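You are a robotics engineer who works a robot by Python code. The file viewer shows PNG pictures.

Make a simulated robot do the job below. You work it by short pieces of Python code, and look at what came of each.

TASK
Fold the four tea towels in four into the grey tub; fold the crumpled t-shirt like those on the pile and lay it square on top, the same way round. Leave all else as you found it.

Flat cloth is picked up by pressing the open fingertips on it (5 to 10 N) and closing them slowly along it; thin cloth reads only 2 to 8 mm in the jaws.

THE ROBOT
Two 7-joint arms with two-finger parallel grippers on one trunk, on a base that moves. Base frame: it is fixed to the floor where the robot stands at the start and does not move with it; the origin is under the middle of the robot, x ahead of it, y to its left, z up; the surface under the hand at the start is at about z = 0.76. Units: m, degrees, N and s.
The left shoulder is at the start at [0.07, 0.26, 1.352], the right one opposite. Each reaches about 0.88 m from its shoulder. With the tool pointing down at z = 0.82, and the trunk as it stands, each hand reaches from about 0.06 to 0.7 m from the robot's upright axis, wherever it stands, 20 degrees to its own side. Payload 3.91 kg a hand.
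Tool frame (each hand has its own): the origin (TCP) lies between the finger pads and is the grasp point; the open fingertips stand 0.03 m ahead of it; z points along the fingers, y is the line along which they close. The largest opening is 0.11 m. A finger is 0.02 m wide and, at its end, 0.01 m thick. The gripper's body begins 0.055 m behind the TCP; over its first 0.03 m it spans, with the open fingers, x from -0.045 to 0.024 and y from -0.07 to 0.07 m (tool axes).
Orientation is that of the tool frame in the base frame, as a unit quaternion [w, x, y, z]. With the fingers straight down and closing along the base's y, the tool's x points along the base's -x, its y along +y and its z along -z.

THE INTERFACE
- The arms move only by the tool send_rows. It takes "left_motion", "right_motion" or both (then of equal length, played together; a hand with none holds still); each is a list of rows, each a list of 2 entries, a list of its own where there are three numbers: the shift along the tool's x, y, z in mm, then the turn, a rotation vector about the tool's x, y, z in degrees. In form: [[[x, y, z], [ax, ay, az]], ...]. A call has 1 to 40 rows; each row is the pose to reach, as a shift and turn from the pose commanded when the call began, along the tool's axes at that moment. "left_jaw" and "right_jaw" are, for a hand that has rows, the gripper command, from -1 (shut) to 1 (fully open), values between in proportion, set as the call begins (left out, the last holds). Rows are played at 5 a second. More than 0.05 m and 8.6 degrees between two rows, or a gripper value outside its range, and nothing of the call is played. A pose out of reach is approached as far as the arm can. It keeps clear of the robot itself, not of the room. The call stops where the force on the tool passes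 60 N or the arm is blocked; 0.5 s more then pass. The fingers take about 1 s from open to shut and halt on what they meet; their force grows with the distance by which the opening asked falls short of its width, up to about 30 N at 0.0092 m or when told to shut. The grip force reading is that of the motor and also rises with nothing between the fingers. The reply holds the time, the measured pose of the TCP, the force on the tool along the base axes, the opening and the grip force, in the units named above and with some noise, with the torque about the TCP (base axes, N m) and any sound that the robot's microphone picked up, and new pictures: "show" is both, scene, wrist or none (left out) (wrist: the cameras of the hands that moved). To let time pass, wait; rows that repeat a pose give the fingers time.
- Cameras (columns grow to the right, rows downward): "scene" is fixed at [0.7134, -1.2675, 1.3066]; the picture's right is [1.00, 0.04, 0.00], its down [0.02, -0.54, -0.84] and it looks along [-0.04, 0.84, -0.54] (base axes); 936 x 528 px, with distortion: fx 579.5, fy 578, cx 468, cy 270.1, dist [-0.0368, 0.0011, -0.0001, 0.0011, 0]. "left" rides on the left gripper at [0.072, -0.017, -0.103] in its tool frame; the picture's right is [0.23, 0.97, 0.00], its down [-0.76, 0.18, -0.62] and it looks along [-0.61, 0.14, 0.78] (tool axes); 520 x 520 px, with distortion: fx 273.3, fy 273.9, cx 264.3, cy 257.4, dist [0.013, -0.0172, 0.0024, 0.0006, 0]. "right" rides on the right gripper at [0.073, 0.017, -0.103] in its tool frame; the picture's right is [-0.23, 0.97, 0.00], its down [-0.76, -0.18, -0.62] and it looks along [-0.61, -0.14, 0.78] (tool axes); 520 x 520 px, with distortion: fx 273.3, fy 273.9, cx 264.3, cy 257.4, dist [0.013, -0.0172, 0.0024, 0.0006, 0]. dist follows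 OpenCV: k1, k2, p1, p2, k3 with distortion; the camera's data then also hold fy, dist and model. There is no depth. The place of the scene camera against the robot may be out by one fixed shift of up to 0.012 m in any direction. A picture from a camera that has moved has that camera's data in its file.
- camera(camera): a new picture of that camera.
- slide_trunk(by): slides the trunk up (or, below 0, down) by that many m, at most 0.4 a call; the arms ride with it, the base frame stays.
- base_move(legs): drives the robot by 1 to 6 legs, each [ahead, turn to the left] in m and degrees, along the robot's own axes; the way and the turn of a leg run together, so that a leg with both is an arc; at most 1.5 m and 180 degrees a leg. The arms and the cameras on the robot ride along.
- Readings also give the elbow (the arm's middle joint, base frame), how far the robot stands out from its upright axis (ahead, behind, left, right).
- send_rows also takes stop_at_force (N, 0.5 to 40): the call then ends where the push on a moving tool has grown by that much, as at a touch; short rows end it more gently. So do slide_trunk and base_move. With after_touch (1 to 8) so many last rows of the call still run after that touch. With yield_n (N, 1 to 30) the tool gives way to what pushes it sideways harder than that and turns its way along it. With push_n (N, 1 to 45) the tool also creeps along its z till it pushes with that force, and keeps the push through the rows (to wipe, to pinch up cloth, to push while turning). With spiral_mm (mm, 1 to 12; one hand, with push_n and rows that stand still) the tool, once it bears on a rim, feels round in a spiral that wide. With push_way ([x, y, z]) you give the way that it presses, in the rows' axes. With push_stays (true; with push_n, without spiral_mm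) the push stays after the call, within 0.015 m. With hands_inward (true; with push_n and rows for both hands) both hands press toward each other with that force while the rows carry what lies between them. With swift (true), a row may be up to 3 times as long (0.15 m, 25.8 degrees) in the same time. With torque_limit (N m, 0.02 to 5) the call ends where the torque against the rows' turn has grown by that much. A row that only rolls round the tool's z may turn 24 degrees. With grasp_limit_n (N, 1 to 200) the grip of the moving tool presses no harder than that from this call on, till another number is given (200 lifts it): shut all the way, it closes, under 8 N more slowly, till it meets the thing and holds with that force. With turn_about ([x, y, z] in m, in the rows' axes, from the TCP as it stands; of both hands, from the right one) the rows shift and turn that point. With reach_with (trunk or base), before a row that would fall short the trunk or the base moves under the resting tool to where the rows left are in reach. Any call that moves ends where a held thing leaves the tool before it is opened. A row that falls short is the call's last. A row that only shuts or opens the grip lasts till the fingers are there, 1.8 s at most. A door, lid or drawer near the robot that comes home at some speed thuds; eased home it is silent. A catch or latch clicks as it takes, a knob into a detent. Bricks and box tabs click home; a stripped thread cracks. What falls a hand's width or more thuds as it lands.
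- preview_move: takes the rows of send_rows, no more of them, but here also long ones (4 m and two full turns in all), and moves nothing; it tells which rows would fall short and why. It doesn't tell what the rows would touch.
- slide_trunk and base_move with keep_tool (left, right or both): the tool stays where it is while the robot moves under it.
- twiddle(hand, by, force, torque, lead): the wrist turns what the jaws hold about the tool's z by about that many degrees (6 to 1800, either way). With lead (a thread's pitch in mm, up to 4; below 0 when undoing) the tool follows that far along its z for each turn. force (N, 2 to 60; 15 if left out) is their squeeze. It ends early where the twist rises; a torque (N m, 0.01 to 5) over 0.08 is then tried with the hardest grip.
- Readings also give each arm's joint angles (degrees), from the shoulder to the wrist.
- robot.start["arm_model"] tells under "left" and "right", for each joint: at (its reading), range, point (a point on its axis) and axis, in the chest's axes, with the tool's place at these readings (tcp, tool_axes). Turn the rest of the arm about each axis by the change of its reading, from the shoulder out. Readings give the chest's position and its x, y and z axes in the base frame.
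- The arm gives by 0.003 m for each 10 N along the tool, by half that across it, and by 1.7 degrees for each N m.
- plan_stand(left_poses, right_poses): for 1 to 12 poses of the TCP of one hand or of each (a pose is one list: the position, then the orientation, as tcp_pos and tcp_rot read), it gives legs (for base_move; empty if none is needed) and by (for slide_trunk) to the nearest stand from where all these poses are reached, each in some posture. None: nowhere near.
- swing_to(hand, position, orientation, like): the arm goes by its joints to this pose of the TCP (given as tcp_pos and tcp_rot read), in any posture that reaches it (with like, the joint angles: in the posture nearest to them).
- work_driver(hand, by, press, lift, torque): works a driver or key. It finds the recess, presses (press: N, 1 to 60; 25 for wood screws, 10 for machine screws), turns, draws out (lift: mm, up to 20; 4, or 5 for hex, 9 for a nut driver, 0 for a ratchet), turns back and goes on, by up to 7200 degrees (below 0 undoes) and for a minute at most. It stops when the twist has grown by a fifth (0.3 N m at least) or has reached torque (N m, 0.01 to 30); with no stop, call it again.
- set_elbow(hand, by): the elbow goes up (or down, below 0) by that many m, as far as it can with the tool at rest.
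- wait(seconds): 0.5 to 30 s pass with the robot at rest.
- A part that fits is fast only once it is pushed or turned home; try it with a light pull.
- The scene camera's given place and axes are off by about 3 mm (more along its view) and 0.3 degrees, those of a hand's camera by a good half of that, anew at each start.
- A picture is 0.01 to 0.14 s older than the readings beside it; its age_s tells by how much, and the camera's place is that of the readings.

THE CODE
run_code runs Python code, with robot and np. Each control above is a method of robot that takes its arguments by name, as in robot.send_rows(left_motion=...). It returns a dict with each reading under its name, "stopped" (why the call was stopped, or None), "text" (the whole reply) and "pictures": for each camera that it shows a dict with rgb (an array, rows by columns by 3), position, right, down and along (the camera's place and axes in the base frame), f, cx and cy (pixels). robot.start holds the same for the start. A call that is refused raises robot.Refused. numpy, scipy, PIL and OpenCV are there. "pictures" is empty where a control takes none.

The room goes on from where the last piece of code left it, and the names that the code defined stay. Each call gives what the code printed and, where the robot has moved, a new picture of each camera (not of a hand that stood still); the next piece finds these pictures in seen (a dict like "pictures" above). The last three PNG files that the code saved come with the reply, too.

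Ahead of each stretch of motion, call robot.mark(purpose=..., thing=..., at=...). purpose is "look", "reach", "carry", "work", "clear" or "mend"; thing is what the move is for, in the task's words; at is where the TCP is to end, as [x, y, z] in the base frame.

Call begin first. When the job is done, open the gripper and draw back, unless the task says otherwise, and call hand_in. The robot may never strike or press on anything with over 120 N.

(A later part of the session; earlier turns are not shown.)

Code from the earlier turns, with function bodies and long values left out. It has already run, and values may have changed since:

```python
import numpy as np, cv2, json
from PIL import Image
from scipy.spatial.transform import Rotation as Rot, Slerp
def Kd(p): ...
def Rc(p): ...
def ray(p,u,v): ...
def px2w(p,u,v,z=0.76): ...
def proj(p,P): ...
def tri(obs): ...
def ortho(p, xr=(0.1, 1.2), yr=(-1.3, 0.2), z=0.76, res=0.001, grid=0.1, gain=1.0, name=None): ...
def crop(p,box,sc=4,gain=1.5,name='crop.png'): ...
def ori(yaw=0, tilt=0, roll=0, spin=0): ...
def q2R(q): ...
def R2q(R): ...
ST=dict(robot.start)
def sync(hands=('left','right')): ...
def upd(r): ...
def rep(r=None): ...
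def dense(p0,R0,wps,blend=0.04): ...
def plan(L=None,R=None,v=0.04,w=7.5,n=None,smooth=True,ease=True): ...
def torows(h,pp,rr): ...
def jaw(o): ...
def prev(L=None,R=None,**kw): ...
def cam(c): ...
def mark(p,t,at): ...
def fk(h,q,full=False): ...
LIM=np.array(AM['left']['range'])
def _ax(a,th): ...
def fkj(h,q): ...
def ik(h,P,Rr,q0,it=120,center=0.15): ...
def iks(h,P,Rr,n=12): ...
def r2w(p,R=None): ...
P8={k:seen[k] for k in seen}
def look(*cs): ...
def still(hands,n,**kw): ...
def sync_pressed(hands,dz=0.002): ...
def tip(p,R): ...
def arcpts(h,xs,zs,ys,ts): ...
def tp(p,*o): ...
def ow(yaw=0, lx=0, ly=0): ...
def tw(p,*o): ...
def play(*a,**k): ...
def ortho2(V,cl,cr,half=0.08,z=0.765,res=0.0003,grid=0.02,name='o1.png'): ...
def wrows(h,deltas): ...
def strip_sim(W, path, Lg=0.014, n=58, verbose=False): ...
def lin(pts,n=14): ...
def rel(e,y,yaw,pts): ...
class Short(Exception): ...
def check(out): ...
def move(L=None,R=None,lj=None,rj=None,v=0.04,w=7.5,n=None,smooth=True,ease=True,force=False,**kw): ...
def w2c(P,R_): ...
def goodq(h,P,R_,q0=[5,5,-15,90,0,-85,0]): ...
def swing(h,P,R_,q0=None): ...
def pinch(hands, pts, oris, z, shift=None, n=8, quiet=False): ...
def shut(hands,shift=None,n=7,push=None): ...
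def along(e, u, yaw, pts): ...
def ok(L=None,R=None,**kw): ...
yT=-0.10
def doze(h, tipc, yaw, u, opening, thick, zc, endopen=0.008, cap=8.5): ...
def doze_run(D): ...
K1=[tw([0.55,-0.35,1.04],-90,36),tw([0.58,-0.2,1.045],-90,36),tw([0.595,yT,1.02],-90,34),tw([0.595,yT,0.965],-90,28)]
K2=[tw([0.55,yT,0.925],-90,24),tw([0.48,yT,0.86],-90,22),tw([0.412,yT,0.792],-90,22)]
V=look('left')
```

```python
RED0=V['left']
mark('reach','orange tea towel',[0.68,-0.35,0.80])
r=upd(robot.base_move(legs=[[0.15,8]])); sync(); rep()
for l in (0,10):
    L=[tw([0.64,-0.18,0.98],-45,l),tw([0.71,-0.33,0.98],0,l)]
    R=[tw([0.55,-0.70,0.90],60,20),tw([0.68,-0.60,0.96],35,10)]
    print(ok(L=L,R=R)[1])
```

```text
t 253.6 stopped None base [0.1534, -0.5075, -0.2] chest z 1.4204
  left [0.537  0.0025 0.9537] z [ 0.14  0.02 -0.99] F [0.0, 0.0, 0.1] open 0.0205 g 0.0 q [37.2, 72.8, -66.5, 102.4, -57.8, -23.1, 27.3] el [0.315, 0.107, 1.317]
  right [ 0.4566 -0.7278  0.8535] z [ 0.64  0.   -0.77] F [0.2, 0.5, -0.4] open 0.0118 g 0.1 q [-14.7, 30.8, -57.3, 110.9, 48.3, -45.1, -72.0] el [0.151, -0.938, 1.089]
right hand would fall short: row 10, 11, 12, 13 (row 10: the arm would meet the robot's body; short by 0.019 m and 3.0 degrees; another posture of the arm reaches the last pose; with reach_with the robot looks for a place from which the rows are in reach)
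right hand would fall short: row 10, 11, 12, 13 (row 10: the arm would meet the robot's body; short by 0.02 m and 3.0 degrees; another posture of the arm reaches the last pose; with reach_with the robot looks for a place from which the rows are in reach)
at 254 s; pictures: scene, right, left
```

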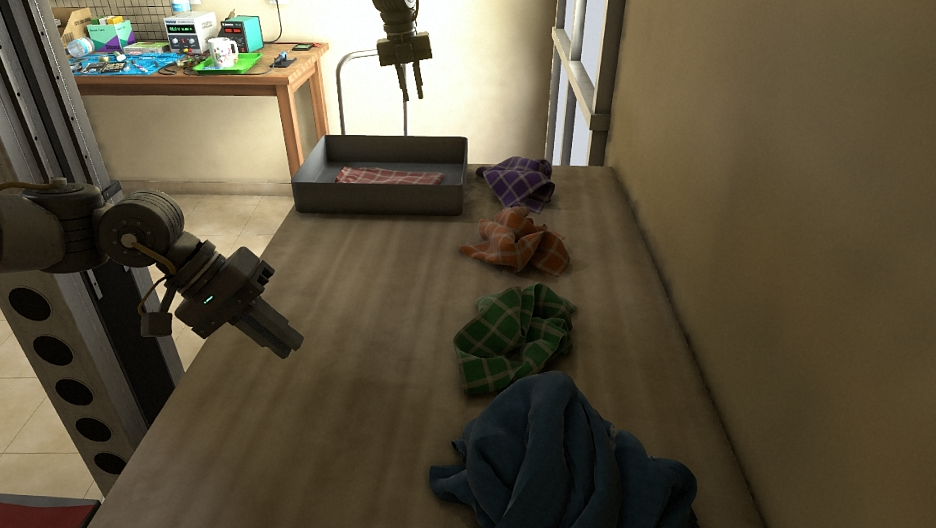

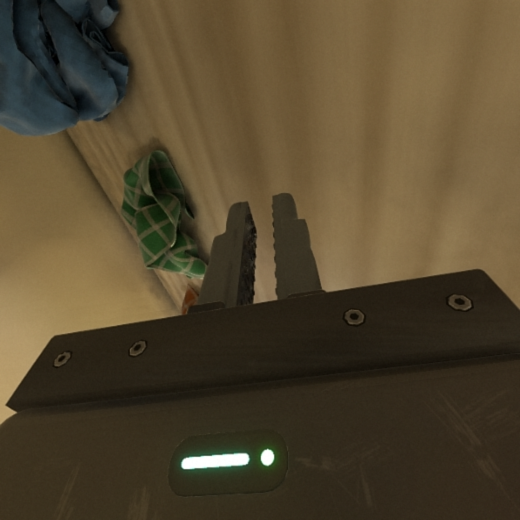

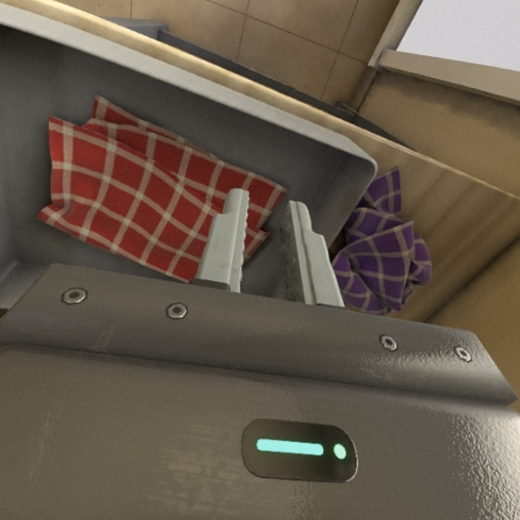

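```python
r=move(L=[tw([0.64,-0.17,0.96],-45,4),tw([0.705,-0.335,0.945],0,0)],lj=0.07)
V=look('left','scene')
crop(V['left'],(110,0,430,280),4,1.5,'c1.png')
crop(V['scene'],(445,190,585,290),8,1.8,'c2.png')
```

```text
t 256.6 stopped None base [0.1533, -0.5075, -0.2] chest z 1.4204
  left [ 0.7034 -0.3359  0.9759] z [-0.  0. -1.] F [-0.3, 0.2, -0.2] open 0.0705 g 0.0 q [74.0, 18.5, -98.3, 74.2, -73.0, -10.9, 145.4] el [0.574, -0.156, 1.315]
  right [ 0.4553 -0.7284  0.8538] z [ 0.64  0.   -0.76] F [0.3, 0.3, -0.2] open 0.0118 g 0.1 q [-14.6, 30.8, -57.3, 110.9, 48.3, -45.1, -72.0] el [0.152, -0.938, 1.089]
at 257 s; pictures: scene, left, c1.png, c2.png
```

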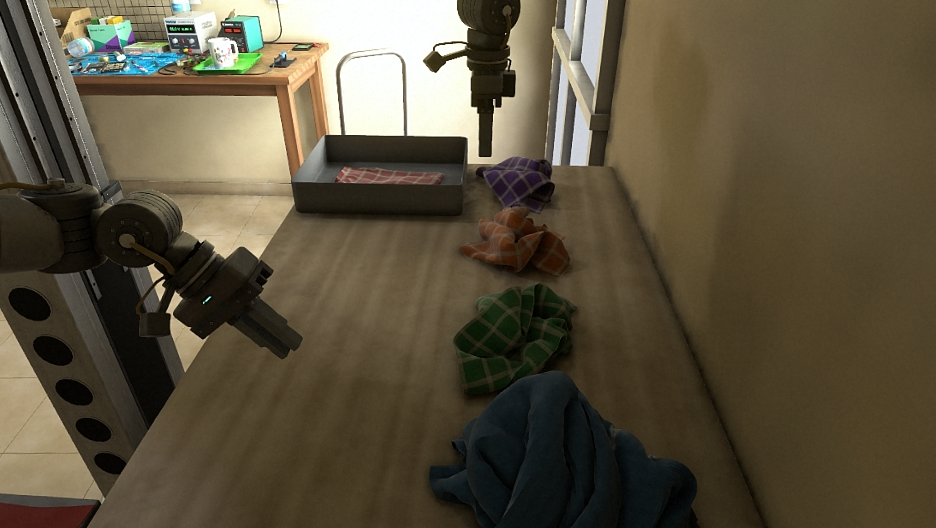

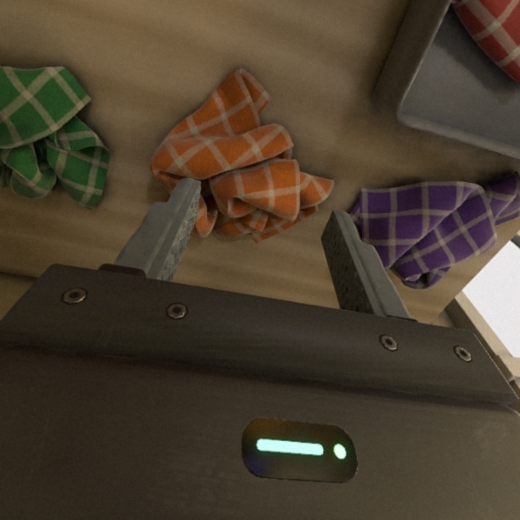

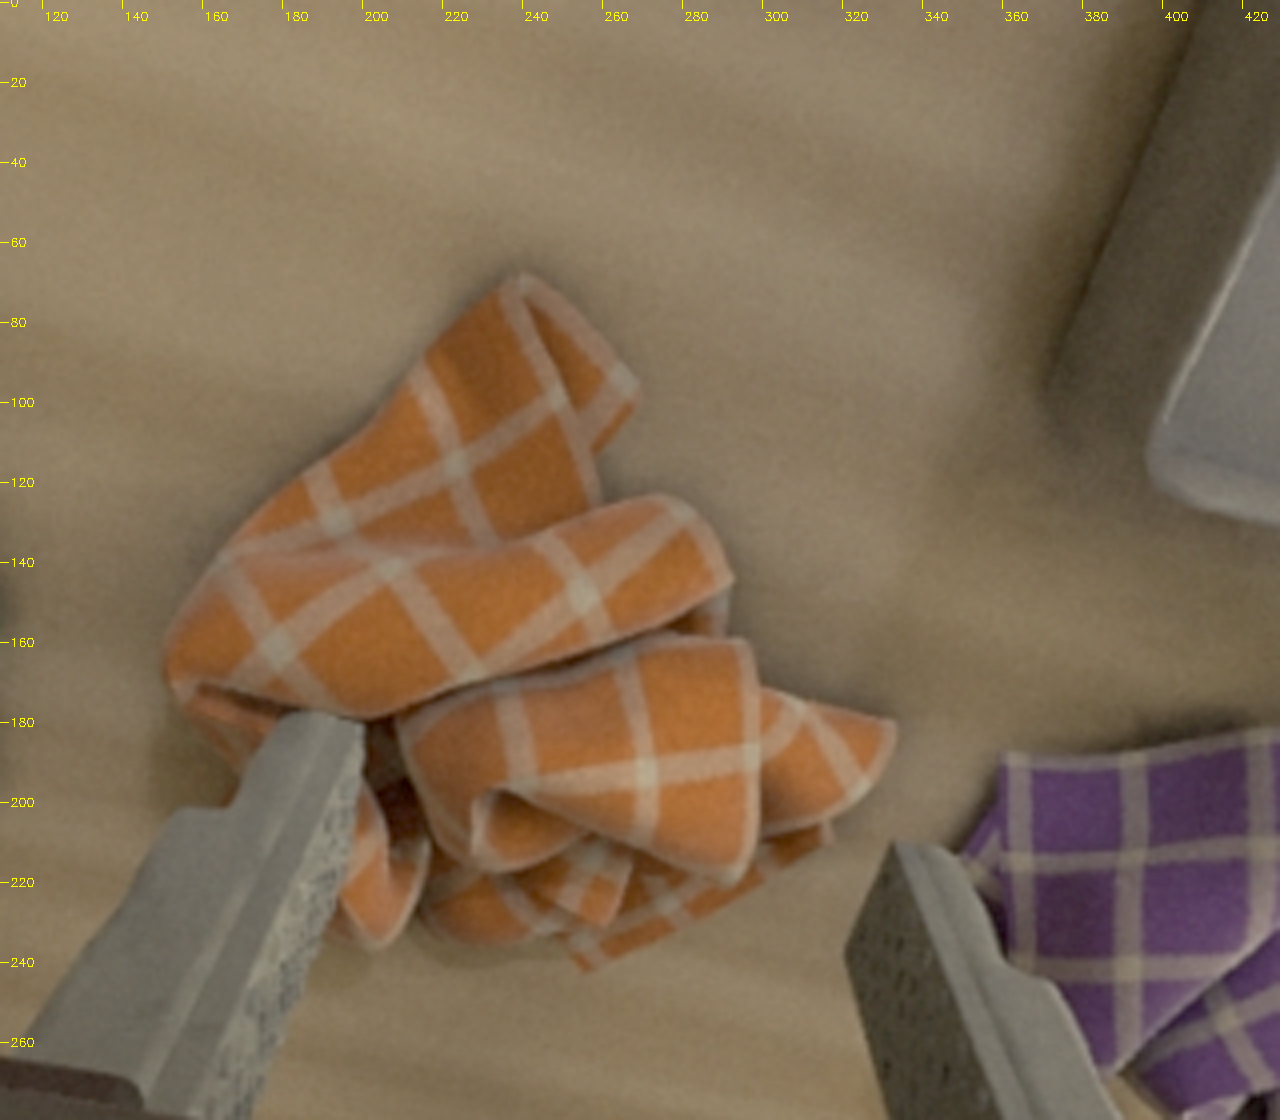

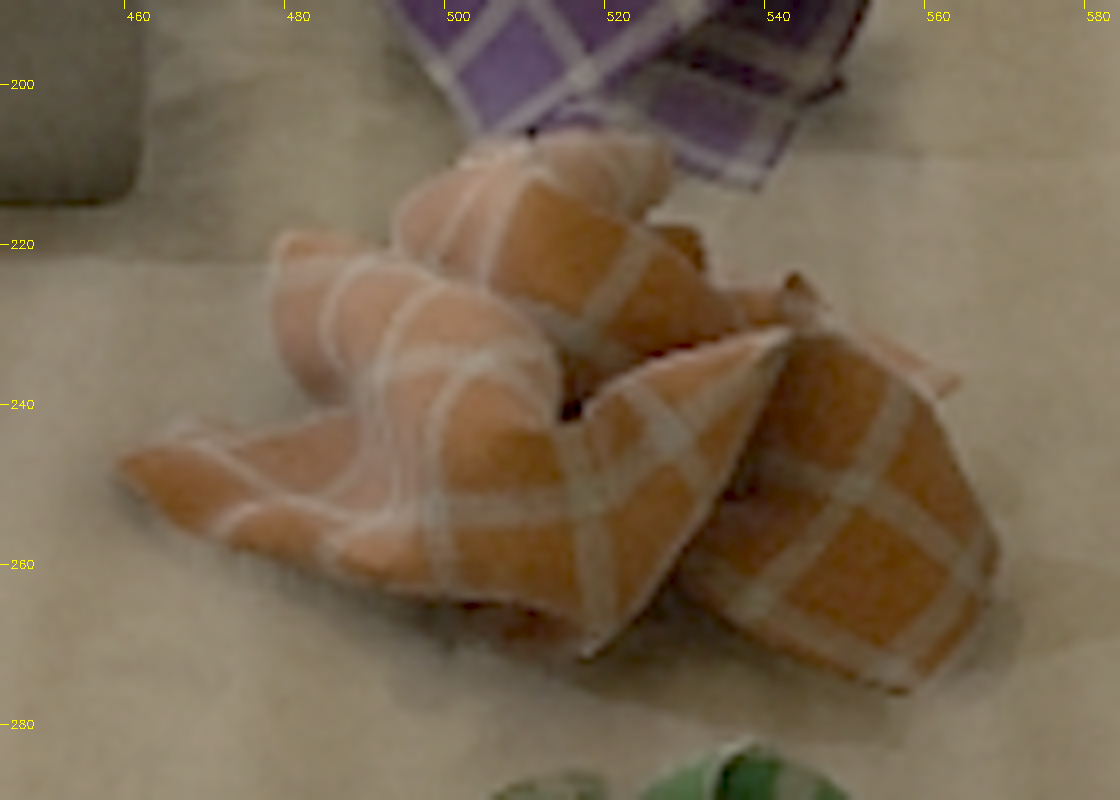

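```python
Lc,Sc=V['left'],V['scene']
for n,a in dict(C1=(269,96),fold=(240,68),inner=(257,112),edge=(250,100),C2=(256,242)).items(): print(n,px2w(Lc,*a,0.764).round(3),proj(Sc,px2w(Lc,*a,0.764)).round(0))
print(tri([(Lc,240,68),(Sc,459,248)]),tri([(Lc,269,96),(P8['left'],469,71)]),tri([(Lc,240,68),(P8['left'],453,63)]))
print('C3',px2w(Sc,557,275,0.763))
```

```text
C1 [ 0.672 -0.339  0.764] [[468. 243.]]
fold [ 0.656 -0.371  0.764] [[458. 252.]]
inner [ 0.689 -0.347  0.764] [[476. 246.]]
edge [ 0.68  -0.357  0.764] [[471. 248.]]
C2 [ 0.85  -0.313  0.764] [[562. 238.]]
(array([ 0.65662413, -0.37075864,  0.77163003]), [0.0014, 0.0014]) (array([ 0.67329115, -0.33940998,  0.7579821 ]), [0.0009, 0.0009]) (array([ 0.65500547, -0.37000871,  0.76513808]), [0.0015, 0.0015])
C3 [ 0.82888672 -0.43857781  0.763     ]
at 257 s; pictures: none, as the robot has not moved
```

```python
def setdown(W,zc,opening,v=0.04,pre=None):
    # W: hand -> (tip centre xy, yaw, u, thickness); comes down leaning so that the outer finger meets the table
    P={};
    for h,(c,yaw,u,th) in W.items():
        l=np.degrees(np.arctan(th/(opening+0.01)));R_=ow(yaw,l*u[0],l*u[1]);p=tip([c[0],c[1],0],R_)
        P[h]=(p,R_)
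    A={h:(pre.get(h,[]) if pre else [])+[([p[0],p[1],zc+0.035],R_),([p[0],p[1],zc+0.012],R_)] for h,(p,R_) in P.items()}
    move(L=A.get('left'),R=A.get('right'),lj=opening,rj=opening,v=v,quiet=True)
    f0={h:(np.array(ST[h+'_contact_force']),np.array(ST[h+'_wrist_torque'])) for h in W}
    A={h:[([p[0],p[1],zc+0.004],R_),([p[0],p[1],zc],R_)] for h,(p,R_) in P.items()}
    r=move(L=A.get('left'),R=A.get('right'),v=0.008,hold=1,quiet=True,force=True)
    for h,(c,yaw,u,th) in W.items():
        f=np.array(r[h+'_contact_force'])-f0[h][0];t=np.array(r[h+'_wrist_torque'])-f0[h][1]
        rx=(-0.03*f[0]-t[1])/max(f[2],.5);ry=(t[0]-0.03*f[1])/max(f[2],.5)
        print('  down',h,'z',r[h+'_tcp_pos'][2],'Fz %.1f'%f[2],'centre of pressure toward inner finger %.3f'%(rx*u[0]+ry*u[1]))
    return r
W={'left':((0.672,-0.346),0,(0,-1),0.002)}
setdown(W,0.7888,0.032)
Va=look('left')
doze_run({'left':doze('left',(0.672,-0.346),0,(0,-1),0.032,0.002,0.789,0.003)})
V=look('left')
Image.fromarray(np.hstack([crop(Va['left'],(140,60,400,300),3,1.6,None),crop(V['left'],(140,60,400,300),3,1.6,None)])).save('c2.png')
```

```text
down left z 0.7916 Fz 4.9 centre of pressure toward inner finger 0.018
  shut {'left': (0.0017, 30.0, 4.1)}
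at 262 s; pictures: scene, left, c2.png
```

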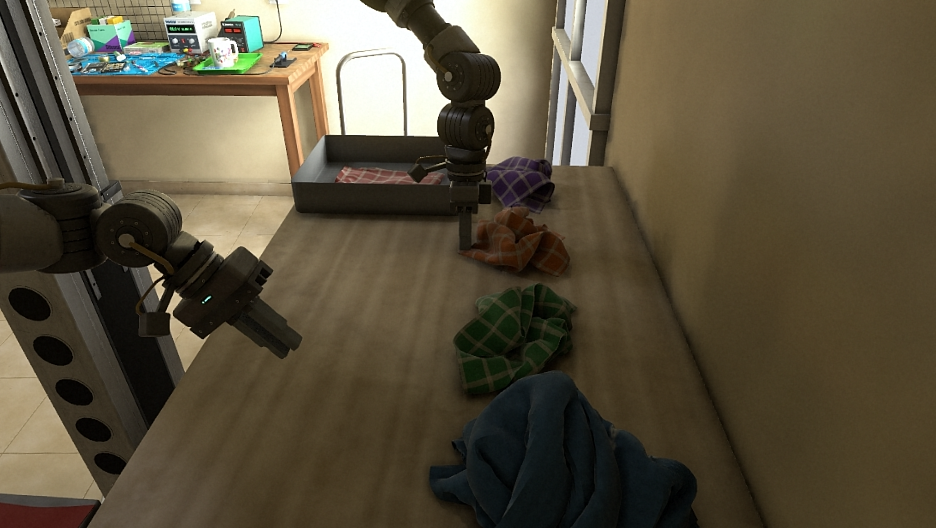

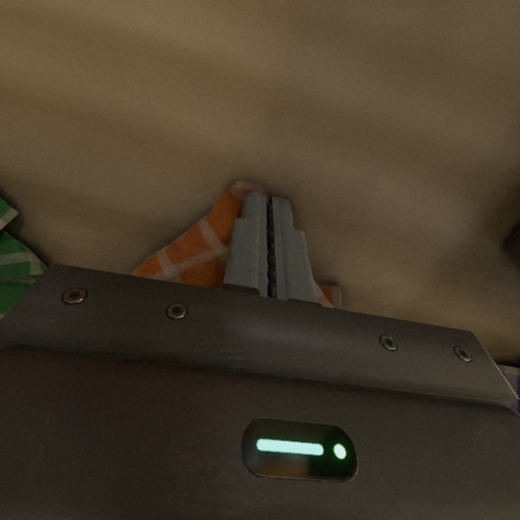

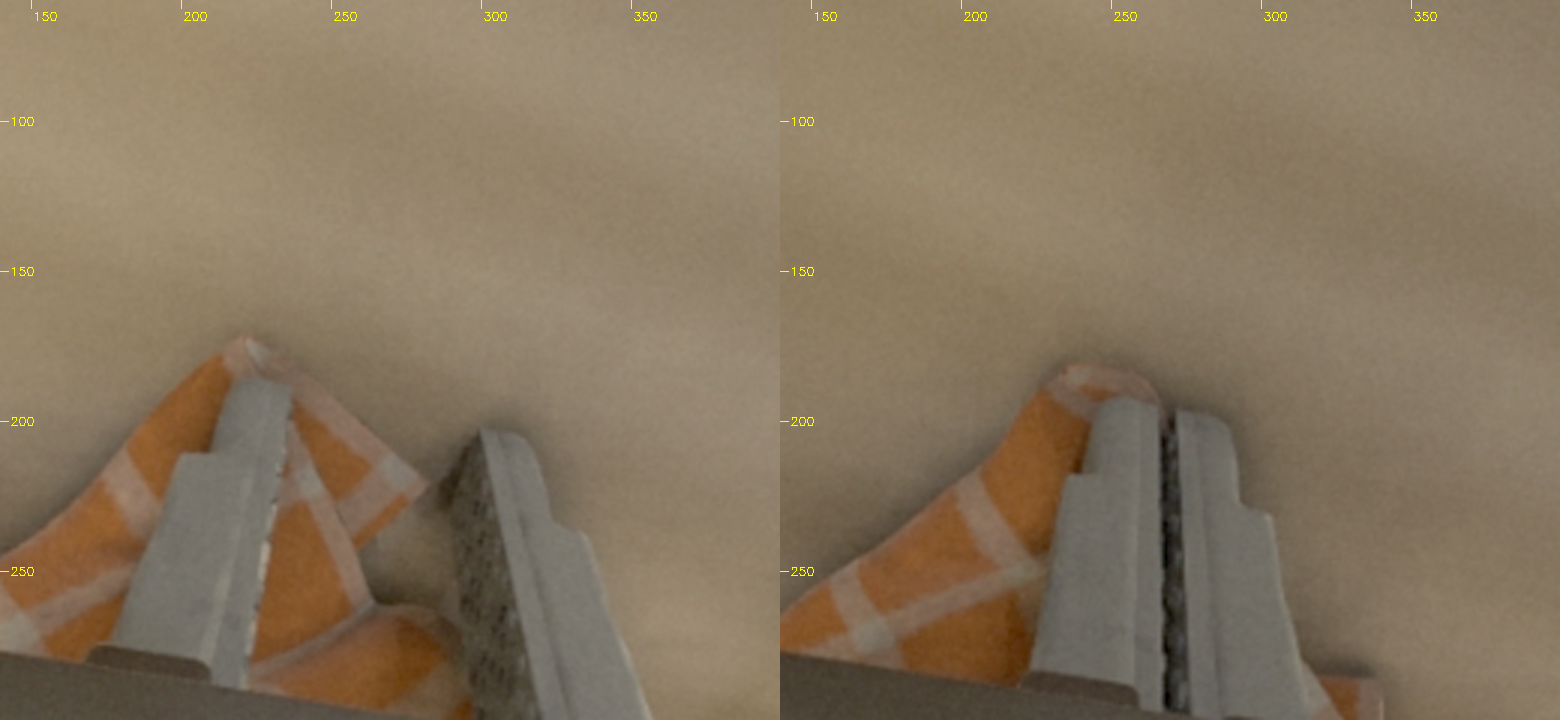

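```python
mark('work','orange tea towel',[0.55,-0.42,1.31])
for end in ([tw([0.56,-0.42,1.29],-40,0,0)],[tw([0.56,-0.42,1.29],-40,0,-15)],[tw([0.58,-0.42,1.29],-40,-10,0)]):
    L=[tw([0.672,-0.36,0.84],-5),tw([0.62,-0.39,1.05],-22)]+end
    g,t=ok(L=L);print(t)
    if g: break
r=move(L=L,v=0.04,hold=3)
V=look('left','scene')
crop(V['scene'],(300,0,520,320),3,1.7,'c1.png')
```

```text
every row is in reach
t 266.2 stopped None base [0.1533, -0.5075, -0.2] chest z 1.4205
  left [ 0.5574 -0.4208  1.3212] z [ 0. -0. -1.] F [-0.4, 0.3, -0.3] open 0.0013 g 30.1 q [124.8, 14.6, -99.6, 121.0, -71.4, 28.2, 158.4] el [0.531, -0.18, 1.63]
  right [ 0.455  -0.7284  0.8539] z [ 0.64  0.   -0.76] F [0.4, 0.3, -0.4] open 0.0118 g 0.1 q [-14.6, 30.9, -57.3, 110.9, 48.3, -45.1, -71.9] el [0.152, -0.938, 1.089]
at 266 s; pictures: scene, left, c1.png
```

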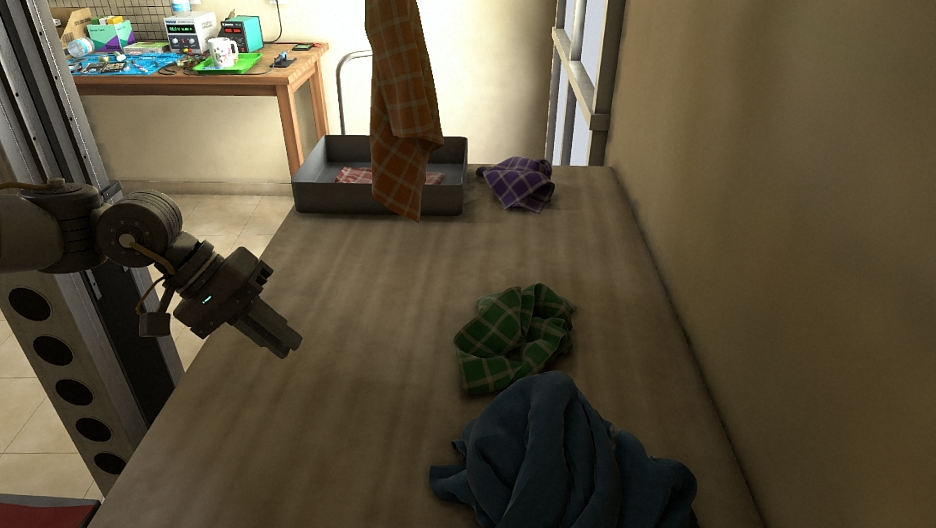

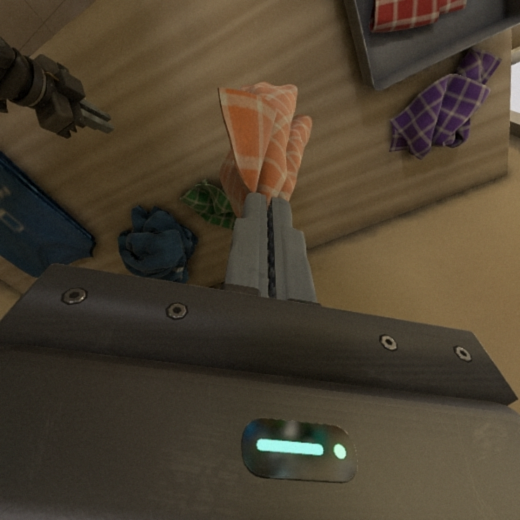

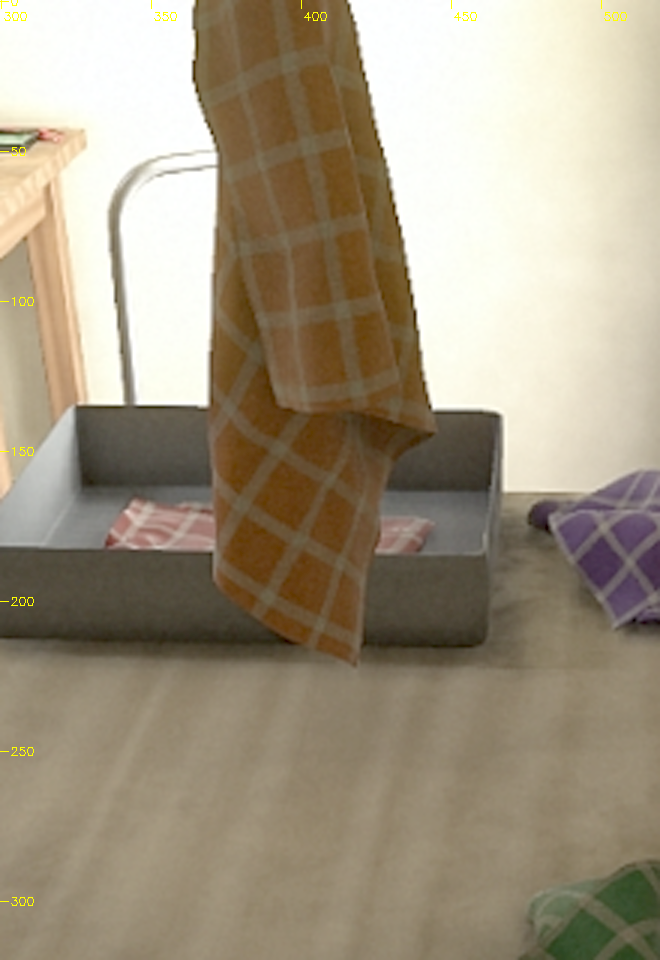

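```python
P=look('scene','left','right')
from PIL import Image
Image.fromarray(P['scene']['rgb']).resize((1404,792)).save('a.png')
Image.fromarray(P['right']['rgb']).save('b.png')
Image.fromarray(P['left']['rgb']).save('c.png')
print({k:ST[k] for k in ST if k not in ('pictures','text')})
import inspect
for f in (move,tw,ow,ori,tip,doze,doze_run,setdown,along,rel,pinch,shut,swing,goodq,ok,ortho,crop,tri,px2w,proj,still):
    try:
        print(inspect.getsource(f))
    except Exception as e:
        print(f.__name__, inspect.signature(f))
```

```text
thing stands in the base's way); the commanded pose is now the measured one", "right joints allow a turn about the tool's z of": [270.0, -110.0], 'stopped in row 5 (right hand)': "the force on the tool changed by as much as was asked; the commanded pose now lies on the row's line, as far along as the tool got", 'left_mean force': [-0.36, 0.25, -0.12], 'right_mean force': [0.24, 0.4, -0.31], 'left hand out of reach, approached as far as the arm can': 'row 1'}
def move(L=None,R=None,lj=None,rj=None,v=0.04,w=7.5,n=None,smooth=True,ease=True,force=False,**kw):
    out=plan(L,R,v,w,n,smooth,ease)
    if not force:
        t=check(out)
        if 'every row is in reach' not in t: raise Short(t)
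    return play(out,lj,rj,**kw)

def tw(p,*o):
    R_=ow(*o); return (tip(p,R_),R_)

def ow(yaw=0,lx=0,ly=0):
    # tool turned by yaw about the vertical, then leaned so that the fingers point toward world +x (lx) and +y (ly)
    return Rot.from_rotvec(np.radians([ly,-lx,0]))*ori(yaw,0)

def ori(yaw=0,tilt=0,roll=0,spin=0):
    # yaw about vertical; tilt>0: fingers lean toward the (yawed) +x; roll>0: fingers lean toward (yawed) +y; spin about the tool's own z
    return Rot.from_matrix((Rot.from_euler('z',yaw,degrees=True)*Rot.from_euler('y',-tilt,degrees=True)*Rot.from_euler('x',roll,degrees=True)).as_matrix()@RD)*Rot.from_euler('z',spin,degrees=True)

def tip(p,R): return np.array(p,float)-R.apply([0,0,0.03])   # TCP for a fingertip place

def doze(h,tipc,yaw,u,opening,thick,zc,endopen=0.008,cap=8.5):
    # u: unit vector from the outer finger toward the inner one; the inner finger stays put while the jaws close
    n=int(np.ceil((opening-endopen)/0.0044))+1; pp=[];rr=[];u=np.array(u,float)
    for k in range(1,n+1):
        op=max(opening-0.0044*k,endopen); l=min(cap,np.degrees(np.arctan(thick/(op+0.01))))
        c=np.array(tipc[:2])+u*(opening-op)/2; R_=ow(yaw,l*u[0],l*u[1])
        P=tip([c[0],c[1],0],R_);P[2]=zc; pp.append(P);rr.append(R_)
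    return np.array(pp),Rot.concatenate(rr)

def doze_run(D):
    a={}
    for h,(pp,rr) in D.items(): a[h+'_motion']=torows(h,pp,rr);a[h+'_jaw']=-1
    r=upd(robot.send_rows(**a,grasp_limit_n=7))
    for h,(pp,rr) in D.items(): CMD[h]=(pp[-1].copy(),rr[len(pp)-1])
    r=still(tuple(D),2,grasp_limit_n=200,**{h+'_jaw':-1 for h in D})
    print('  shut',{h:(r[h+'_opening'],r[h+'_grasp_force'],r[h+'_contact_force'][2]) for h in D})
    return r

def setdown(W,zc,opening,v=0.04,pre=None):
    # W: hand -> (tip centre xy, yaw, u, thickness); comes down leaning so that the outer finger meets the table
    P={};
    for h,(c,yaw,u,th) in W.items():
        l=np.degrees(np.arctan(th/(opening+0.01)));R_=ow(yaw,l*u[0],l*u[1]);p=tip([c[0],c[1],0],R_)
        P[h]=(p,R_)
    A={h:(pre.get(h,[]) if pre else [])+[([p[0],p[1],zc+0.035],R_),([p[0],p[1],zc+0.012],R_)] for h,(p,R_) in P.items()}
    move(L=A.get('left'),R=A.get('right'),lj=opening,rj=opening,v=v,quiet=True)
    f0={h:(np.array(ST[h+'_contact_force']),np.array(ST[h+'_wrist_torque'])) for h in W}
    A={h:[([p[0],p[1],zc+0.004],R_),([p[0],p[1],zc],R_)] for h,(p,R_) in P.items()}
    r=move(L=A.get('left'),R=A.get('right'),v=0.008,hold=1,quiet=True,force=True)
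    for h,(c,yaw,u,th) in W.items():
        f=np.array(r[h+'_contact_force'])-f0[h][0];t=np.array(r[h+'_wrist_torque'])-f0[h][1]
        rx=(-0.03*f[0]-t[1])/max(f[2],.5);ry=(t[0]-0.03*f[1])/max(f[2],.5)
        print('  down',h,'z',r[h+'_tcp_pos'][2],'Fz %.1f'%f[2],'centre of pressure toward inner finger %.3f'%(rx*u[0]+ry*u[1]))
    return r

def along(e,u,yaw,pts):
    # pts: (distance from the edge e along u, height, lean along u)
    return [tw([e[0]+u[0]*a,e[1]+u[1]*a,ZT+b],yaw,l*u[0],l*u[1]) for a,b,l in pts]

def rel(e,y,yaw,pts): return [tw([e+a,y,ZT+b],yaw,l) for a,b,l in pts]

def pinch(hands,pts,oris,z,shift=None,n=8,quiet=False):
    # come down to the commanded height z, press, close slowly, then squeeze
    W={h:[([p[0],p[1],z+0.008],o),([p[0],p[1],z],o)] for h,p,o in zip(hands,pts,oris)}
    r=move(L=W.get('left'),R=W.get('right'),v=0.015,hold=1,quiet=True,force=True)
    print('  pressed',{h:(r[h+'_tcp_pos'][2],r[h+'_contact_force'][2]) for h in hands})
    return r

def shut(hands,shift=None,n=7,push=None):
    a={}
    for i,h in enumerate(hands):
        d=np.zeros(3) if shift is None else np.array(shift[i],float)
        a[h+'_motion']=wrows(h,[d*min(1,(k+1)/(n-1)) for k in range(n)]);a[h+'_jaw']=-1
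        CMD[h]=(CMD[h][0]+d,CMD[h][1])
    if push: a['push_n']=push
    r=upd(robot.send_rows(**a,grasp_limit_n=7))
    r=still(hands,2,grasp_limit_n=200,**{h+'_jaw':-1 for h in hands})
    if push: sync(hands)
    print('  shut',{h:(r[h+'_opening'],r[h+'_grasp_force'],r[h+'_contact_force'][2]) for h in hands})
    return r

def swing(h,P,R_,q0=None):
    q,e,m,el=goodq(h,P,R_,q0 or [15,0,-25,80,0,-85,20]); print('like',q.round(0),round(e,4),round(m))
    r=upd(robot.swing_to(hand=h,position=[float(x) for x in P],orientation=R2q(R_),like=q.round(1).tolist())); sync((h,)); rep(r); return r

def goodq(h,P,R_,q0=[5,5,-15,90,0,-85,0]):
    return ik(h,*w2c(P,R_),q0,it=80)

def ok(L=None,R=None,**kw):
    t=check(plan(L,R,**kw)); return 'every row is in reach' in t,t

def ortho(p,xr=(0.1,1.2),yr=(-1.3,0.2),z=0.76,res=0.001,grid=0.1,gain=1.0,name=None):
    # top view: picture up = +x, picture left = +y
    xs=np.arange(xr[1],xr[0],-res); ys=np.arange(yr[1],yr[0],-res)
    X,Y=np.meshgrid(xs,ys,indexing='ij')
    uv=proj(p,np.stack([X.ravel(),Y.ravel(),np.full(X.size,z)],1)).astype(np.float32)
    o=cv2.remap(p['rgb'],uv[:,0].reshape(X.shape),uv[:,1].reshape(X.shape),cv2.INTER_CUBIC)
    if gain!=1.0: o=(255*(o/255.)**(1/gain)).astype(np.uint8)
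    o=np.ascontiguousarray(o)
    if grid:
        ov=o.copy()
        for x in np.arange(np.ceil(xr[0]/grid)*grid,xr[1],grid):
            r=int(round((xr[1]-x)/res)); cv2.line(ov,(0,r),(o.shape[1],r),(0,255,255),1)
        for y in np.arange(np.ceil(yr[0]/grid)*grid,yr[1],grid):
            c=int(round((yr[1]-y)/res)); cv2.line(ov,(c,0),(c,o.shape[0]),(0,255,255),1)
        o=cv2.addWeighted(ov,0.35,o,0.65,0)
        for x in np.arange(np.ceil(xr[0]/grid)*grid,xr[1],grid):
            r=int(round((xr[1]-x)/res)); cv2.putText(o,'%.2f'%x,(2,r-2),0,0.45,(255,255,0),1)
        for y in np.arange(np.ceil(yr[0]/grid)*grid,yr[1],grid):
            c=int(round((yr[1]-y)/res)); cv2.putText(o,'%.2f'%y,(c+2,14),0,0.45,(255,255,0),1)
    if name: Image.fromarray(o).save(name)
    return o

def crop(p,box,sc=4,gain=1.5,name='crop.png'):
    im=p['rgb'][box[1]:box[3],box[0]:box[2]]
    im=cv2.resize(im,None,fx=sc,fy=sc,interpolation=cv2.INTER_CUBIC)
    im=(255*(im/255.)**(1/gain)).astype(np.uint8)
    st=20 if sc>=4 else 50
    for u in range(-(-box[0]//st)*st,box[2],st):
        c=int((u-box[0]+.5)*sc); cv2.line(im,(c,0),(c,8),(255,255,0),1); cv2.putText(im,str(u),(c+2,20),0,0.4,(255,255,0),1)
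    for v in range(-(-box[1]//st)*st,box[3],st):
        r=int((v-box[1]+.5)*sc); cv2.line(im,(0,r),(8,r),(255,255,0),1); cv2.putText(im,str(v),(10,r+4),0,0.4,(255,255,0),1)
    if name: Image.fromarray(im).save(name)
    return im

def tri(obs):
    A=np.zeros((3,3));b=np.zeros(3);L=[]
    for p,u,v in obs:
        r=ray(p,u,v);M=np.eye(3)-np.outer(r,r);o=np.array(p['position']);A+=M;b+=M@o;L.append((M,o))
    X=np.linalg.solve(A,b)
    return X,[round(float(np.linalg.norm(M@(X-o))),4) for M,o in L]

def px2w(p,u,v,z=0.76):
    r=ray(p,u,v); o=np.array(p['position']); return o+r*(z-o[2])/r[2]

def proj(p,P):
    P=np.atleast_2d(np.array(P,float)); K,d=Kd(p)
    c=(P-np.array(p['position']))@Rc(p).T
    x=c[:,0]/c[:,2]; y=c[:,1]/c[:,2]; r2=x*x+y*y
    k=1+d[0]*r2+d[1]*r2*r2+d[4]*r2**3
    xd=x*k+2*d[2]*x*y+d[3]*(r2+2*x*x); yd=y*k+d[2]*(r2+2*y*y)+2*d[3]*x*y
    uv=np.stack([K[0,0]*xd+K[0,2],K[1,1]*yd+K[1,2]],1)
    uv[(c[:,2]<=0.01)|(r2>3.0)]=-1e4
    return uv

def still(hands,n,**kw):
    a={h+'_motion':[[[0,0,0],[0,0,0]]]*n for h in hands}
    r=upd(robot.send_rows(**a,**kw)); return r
at 270 s; pictures: a.png, b.png, c.png
```

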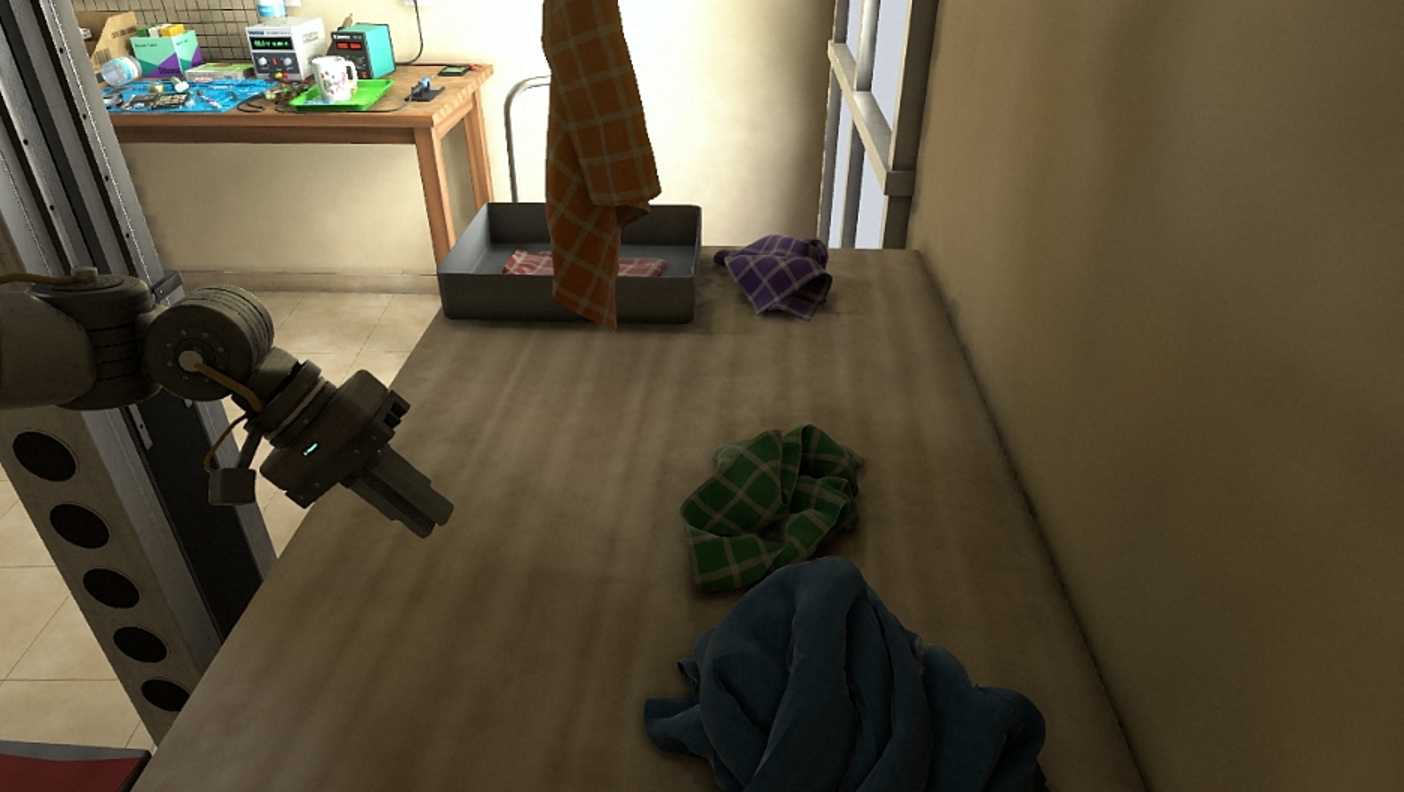

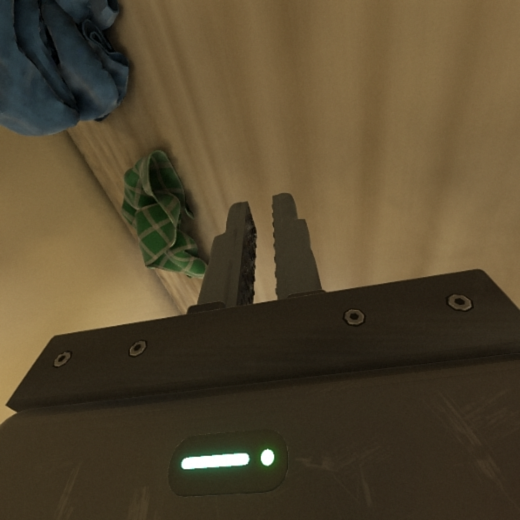

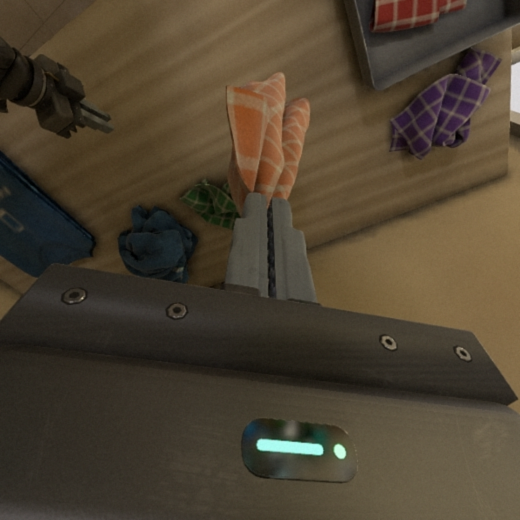

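```python
import time
S=[look('scene')['scene'] for _ in range(6)]
avg=dict(S[0]);avg['rgb']=np.mean([s['rgb'].astype(float) for s in S],0).astype(np.uint8)
crop(avg,(340,0,470,230),sc=5,gain=2.0,name='a.png')
crop(P['left'],(200,50,340,220),sc=6,gain=1.2,name='b.png')
```

```text
at 272 s; pictures: a.png, b.png
```

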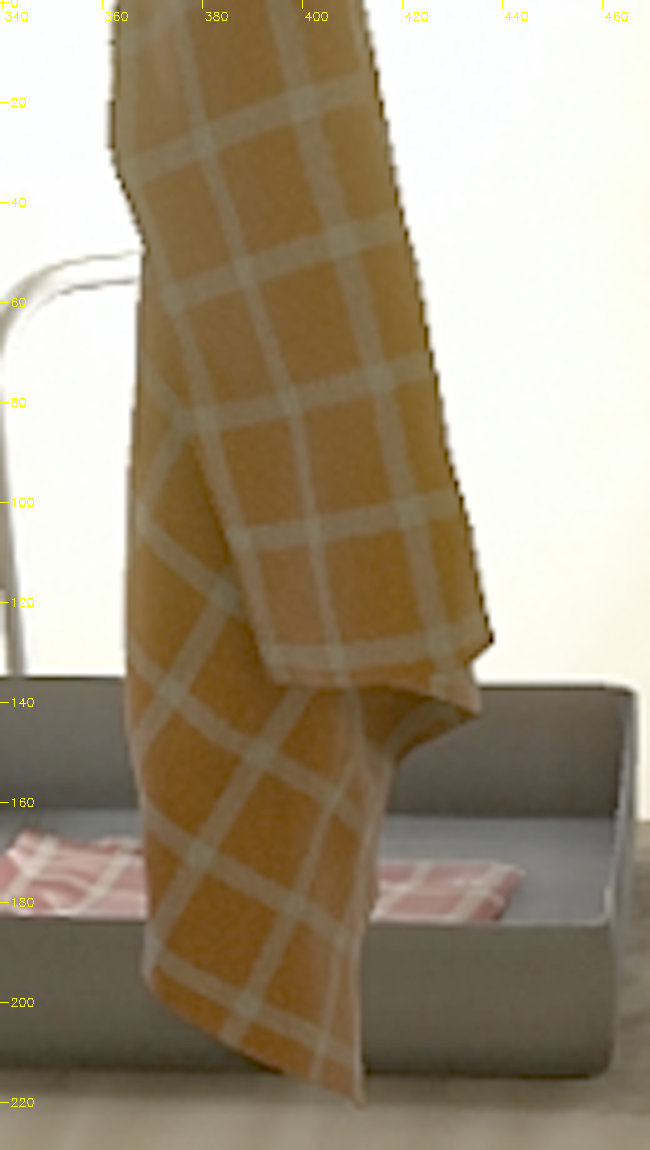

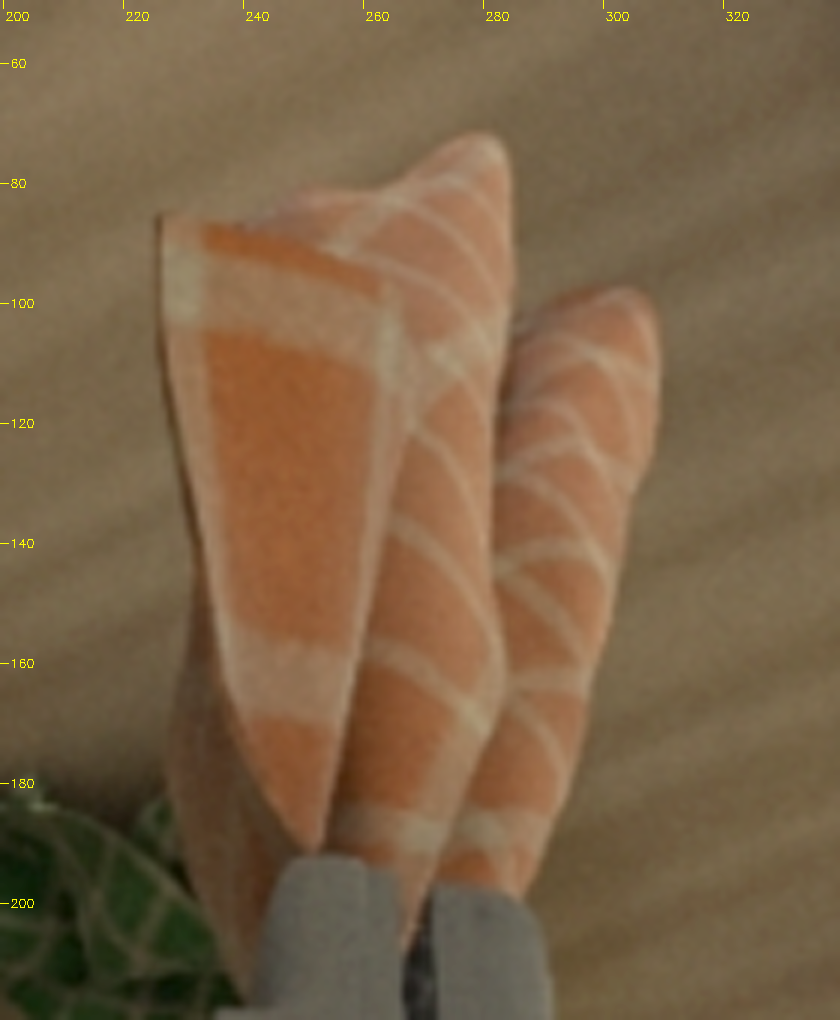

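```python
print(LIM.T); rep()
for yaw in (-110,-130,-150):
    print(yaw, ok(L=[tw([0.56,-0.42,1.29],yaw)])[1][:200])
for ly in (60,75,90):
  for yaw2 in (0,-20,-35):
    R_=Rot.from_euler('z',yaw2,degrees=True)*ow(90,0,ly)
    d=R_.apply([0,0,1]);p=np.array([0.58,-0.45,0.91])
    o,t=ok(R=[(tip(p-0.1*d,R_),R_),(tip(p+0.02*d,R_),R_)])
    q,e,m,el=ik('right',*w2c(tip(p,R_),R_),ST['right_joint angles'])
    print(ly,yaw2,o,t[:150] if not o else '',q.round(0),round(e,4),round(m))
```

```text
[[ -66.  -23. -147.    2.  -84. -115. -172.]
 [ 170.  147.  147.  144.   84.  115.  172.]]
t 266.2 stopped None base [0.1533, -0.5075, -0.2] chest z 1.4205
  left [ 0.5574 -0.4208  1.3212] z [ 0. -0. -1.] F [-0.4, 0.3, -0.3] open 0.0013 g 30.1 q [124.8, 14.6, -99.6, 121.0, -71.4, 28.2, 158.4] el [0.531, -0.18, 1.63]
  right [ 0.455  -0.7284  0.8539] z [ 0.64  0.   -0.76] F [0.4, 0.3, -0.4] open 0.0118 g 0.1 q [-14.6, 30.9, -57.3, 110.9, 48.3, -45.1, -71.9] el [0.152, -0.938, 1.089]
-110 every row is in reach
-130 every row is in reach
-150 every row is in reach
60 0 True  [ 31.  20. -62.  81. -43.   0.  23.] 0.0 41
60 -20 True  [ 15.  18. -50.  93. -31. -18.  22.] 0.0 41
60 -35 True  [  8.  17. -52.  98. -12. -27.  18.] 0.0 40
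75 0 True  [ 28.  19. -61.  70. -39.  21.  14.] 0.0 42
75 -20 True  [ 13.  19. -52.  84. -23.   5.  16.] 0.0 42
75 -35 True  [  5.  18. -55.  90.  -4.  -3.  14.] 0.0 41
90 0 True  [ 29.  14. -65.  53. -36.  46.   8.] 0.0 37
90 -20 True  [ 13.  16. -54.  71. -18.  29.  12.] 0.0 39
90 -35 True  [  5.  15. -55.  77.   0.  22.  13.] 0.0 38
at 272 s; pictures: scene
```

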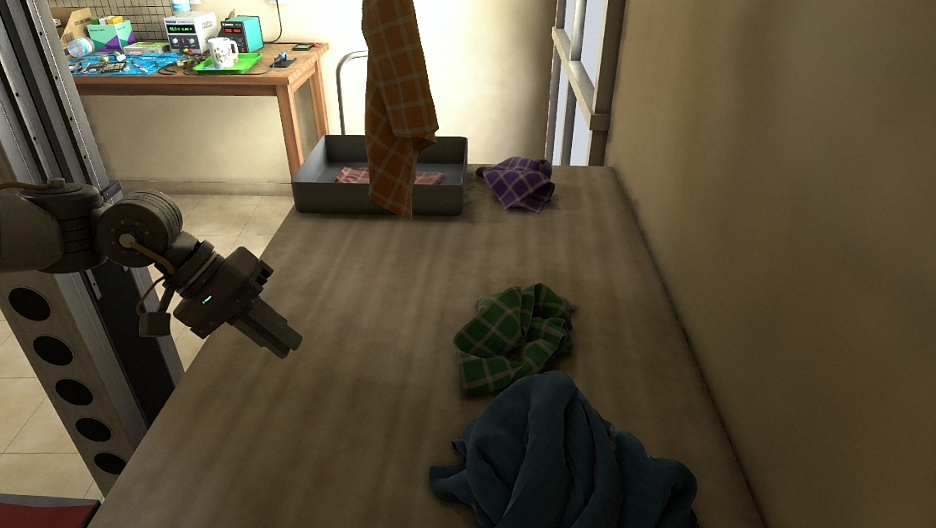

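```python
Pa=avg
R_=Rot.from_euler('z',-15,degrees=True)*ow(90,0,80); d=R_.apply([0,0,1]); p=np.array([0.57,-0.46,0.92])-0.13*d
mark('reach','second corner of the orange tea towel',tip(p,R_))
r=move(L=[tw([0.56,-0.42,1.29],-130)],R=[(tip(p,R_),R_)],rj=0.04)
def steady(c='scene',n=5):
    S=[cam(c) for _ in range(n)]; a=dict(S[-1]);a['rgb']=np.mean([s['rgb'].astype(float) for s in S],0).astype(np.uint8);return a
time.sleep(1.5)
Pb=steady();Pr=cam('right');Pl=cam('left')
crop(Pb,(320,0,470,240),sc=5,gain=2.0,name='a.png')
```

```text
t 274.9 stopped None base [0.1533, -0.5075, -0.2] chest z 1.4207
  left [ 0.5576 -0.4204  1.3213] z [-0. -0. -1.] F [-0.5, 0.1, -0.1] open 0.0013 g 30.6 q [127.8, 14.1, -103.9, 121.0, -66.7, 29.1, 68.4] el [0.522, -0.183, 1.644]
  right [ 0.5274 -0.6127  0.9484] z [ 0.25  0.95 -0.17] F [0.3, 0.2, -0.2] open 0.0397 g 0.1 q [8.6, 39.2, -50.1, 94.8, -24.5, 21.9, 19.9] el [0.286, -0.987, 1.119]
at 277 s; pictures: scene, right, left, a.png
```

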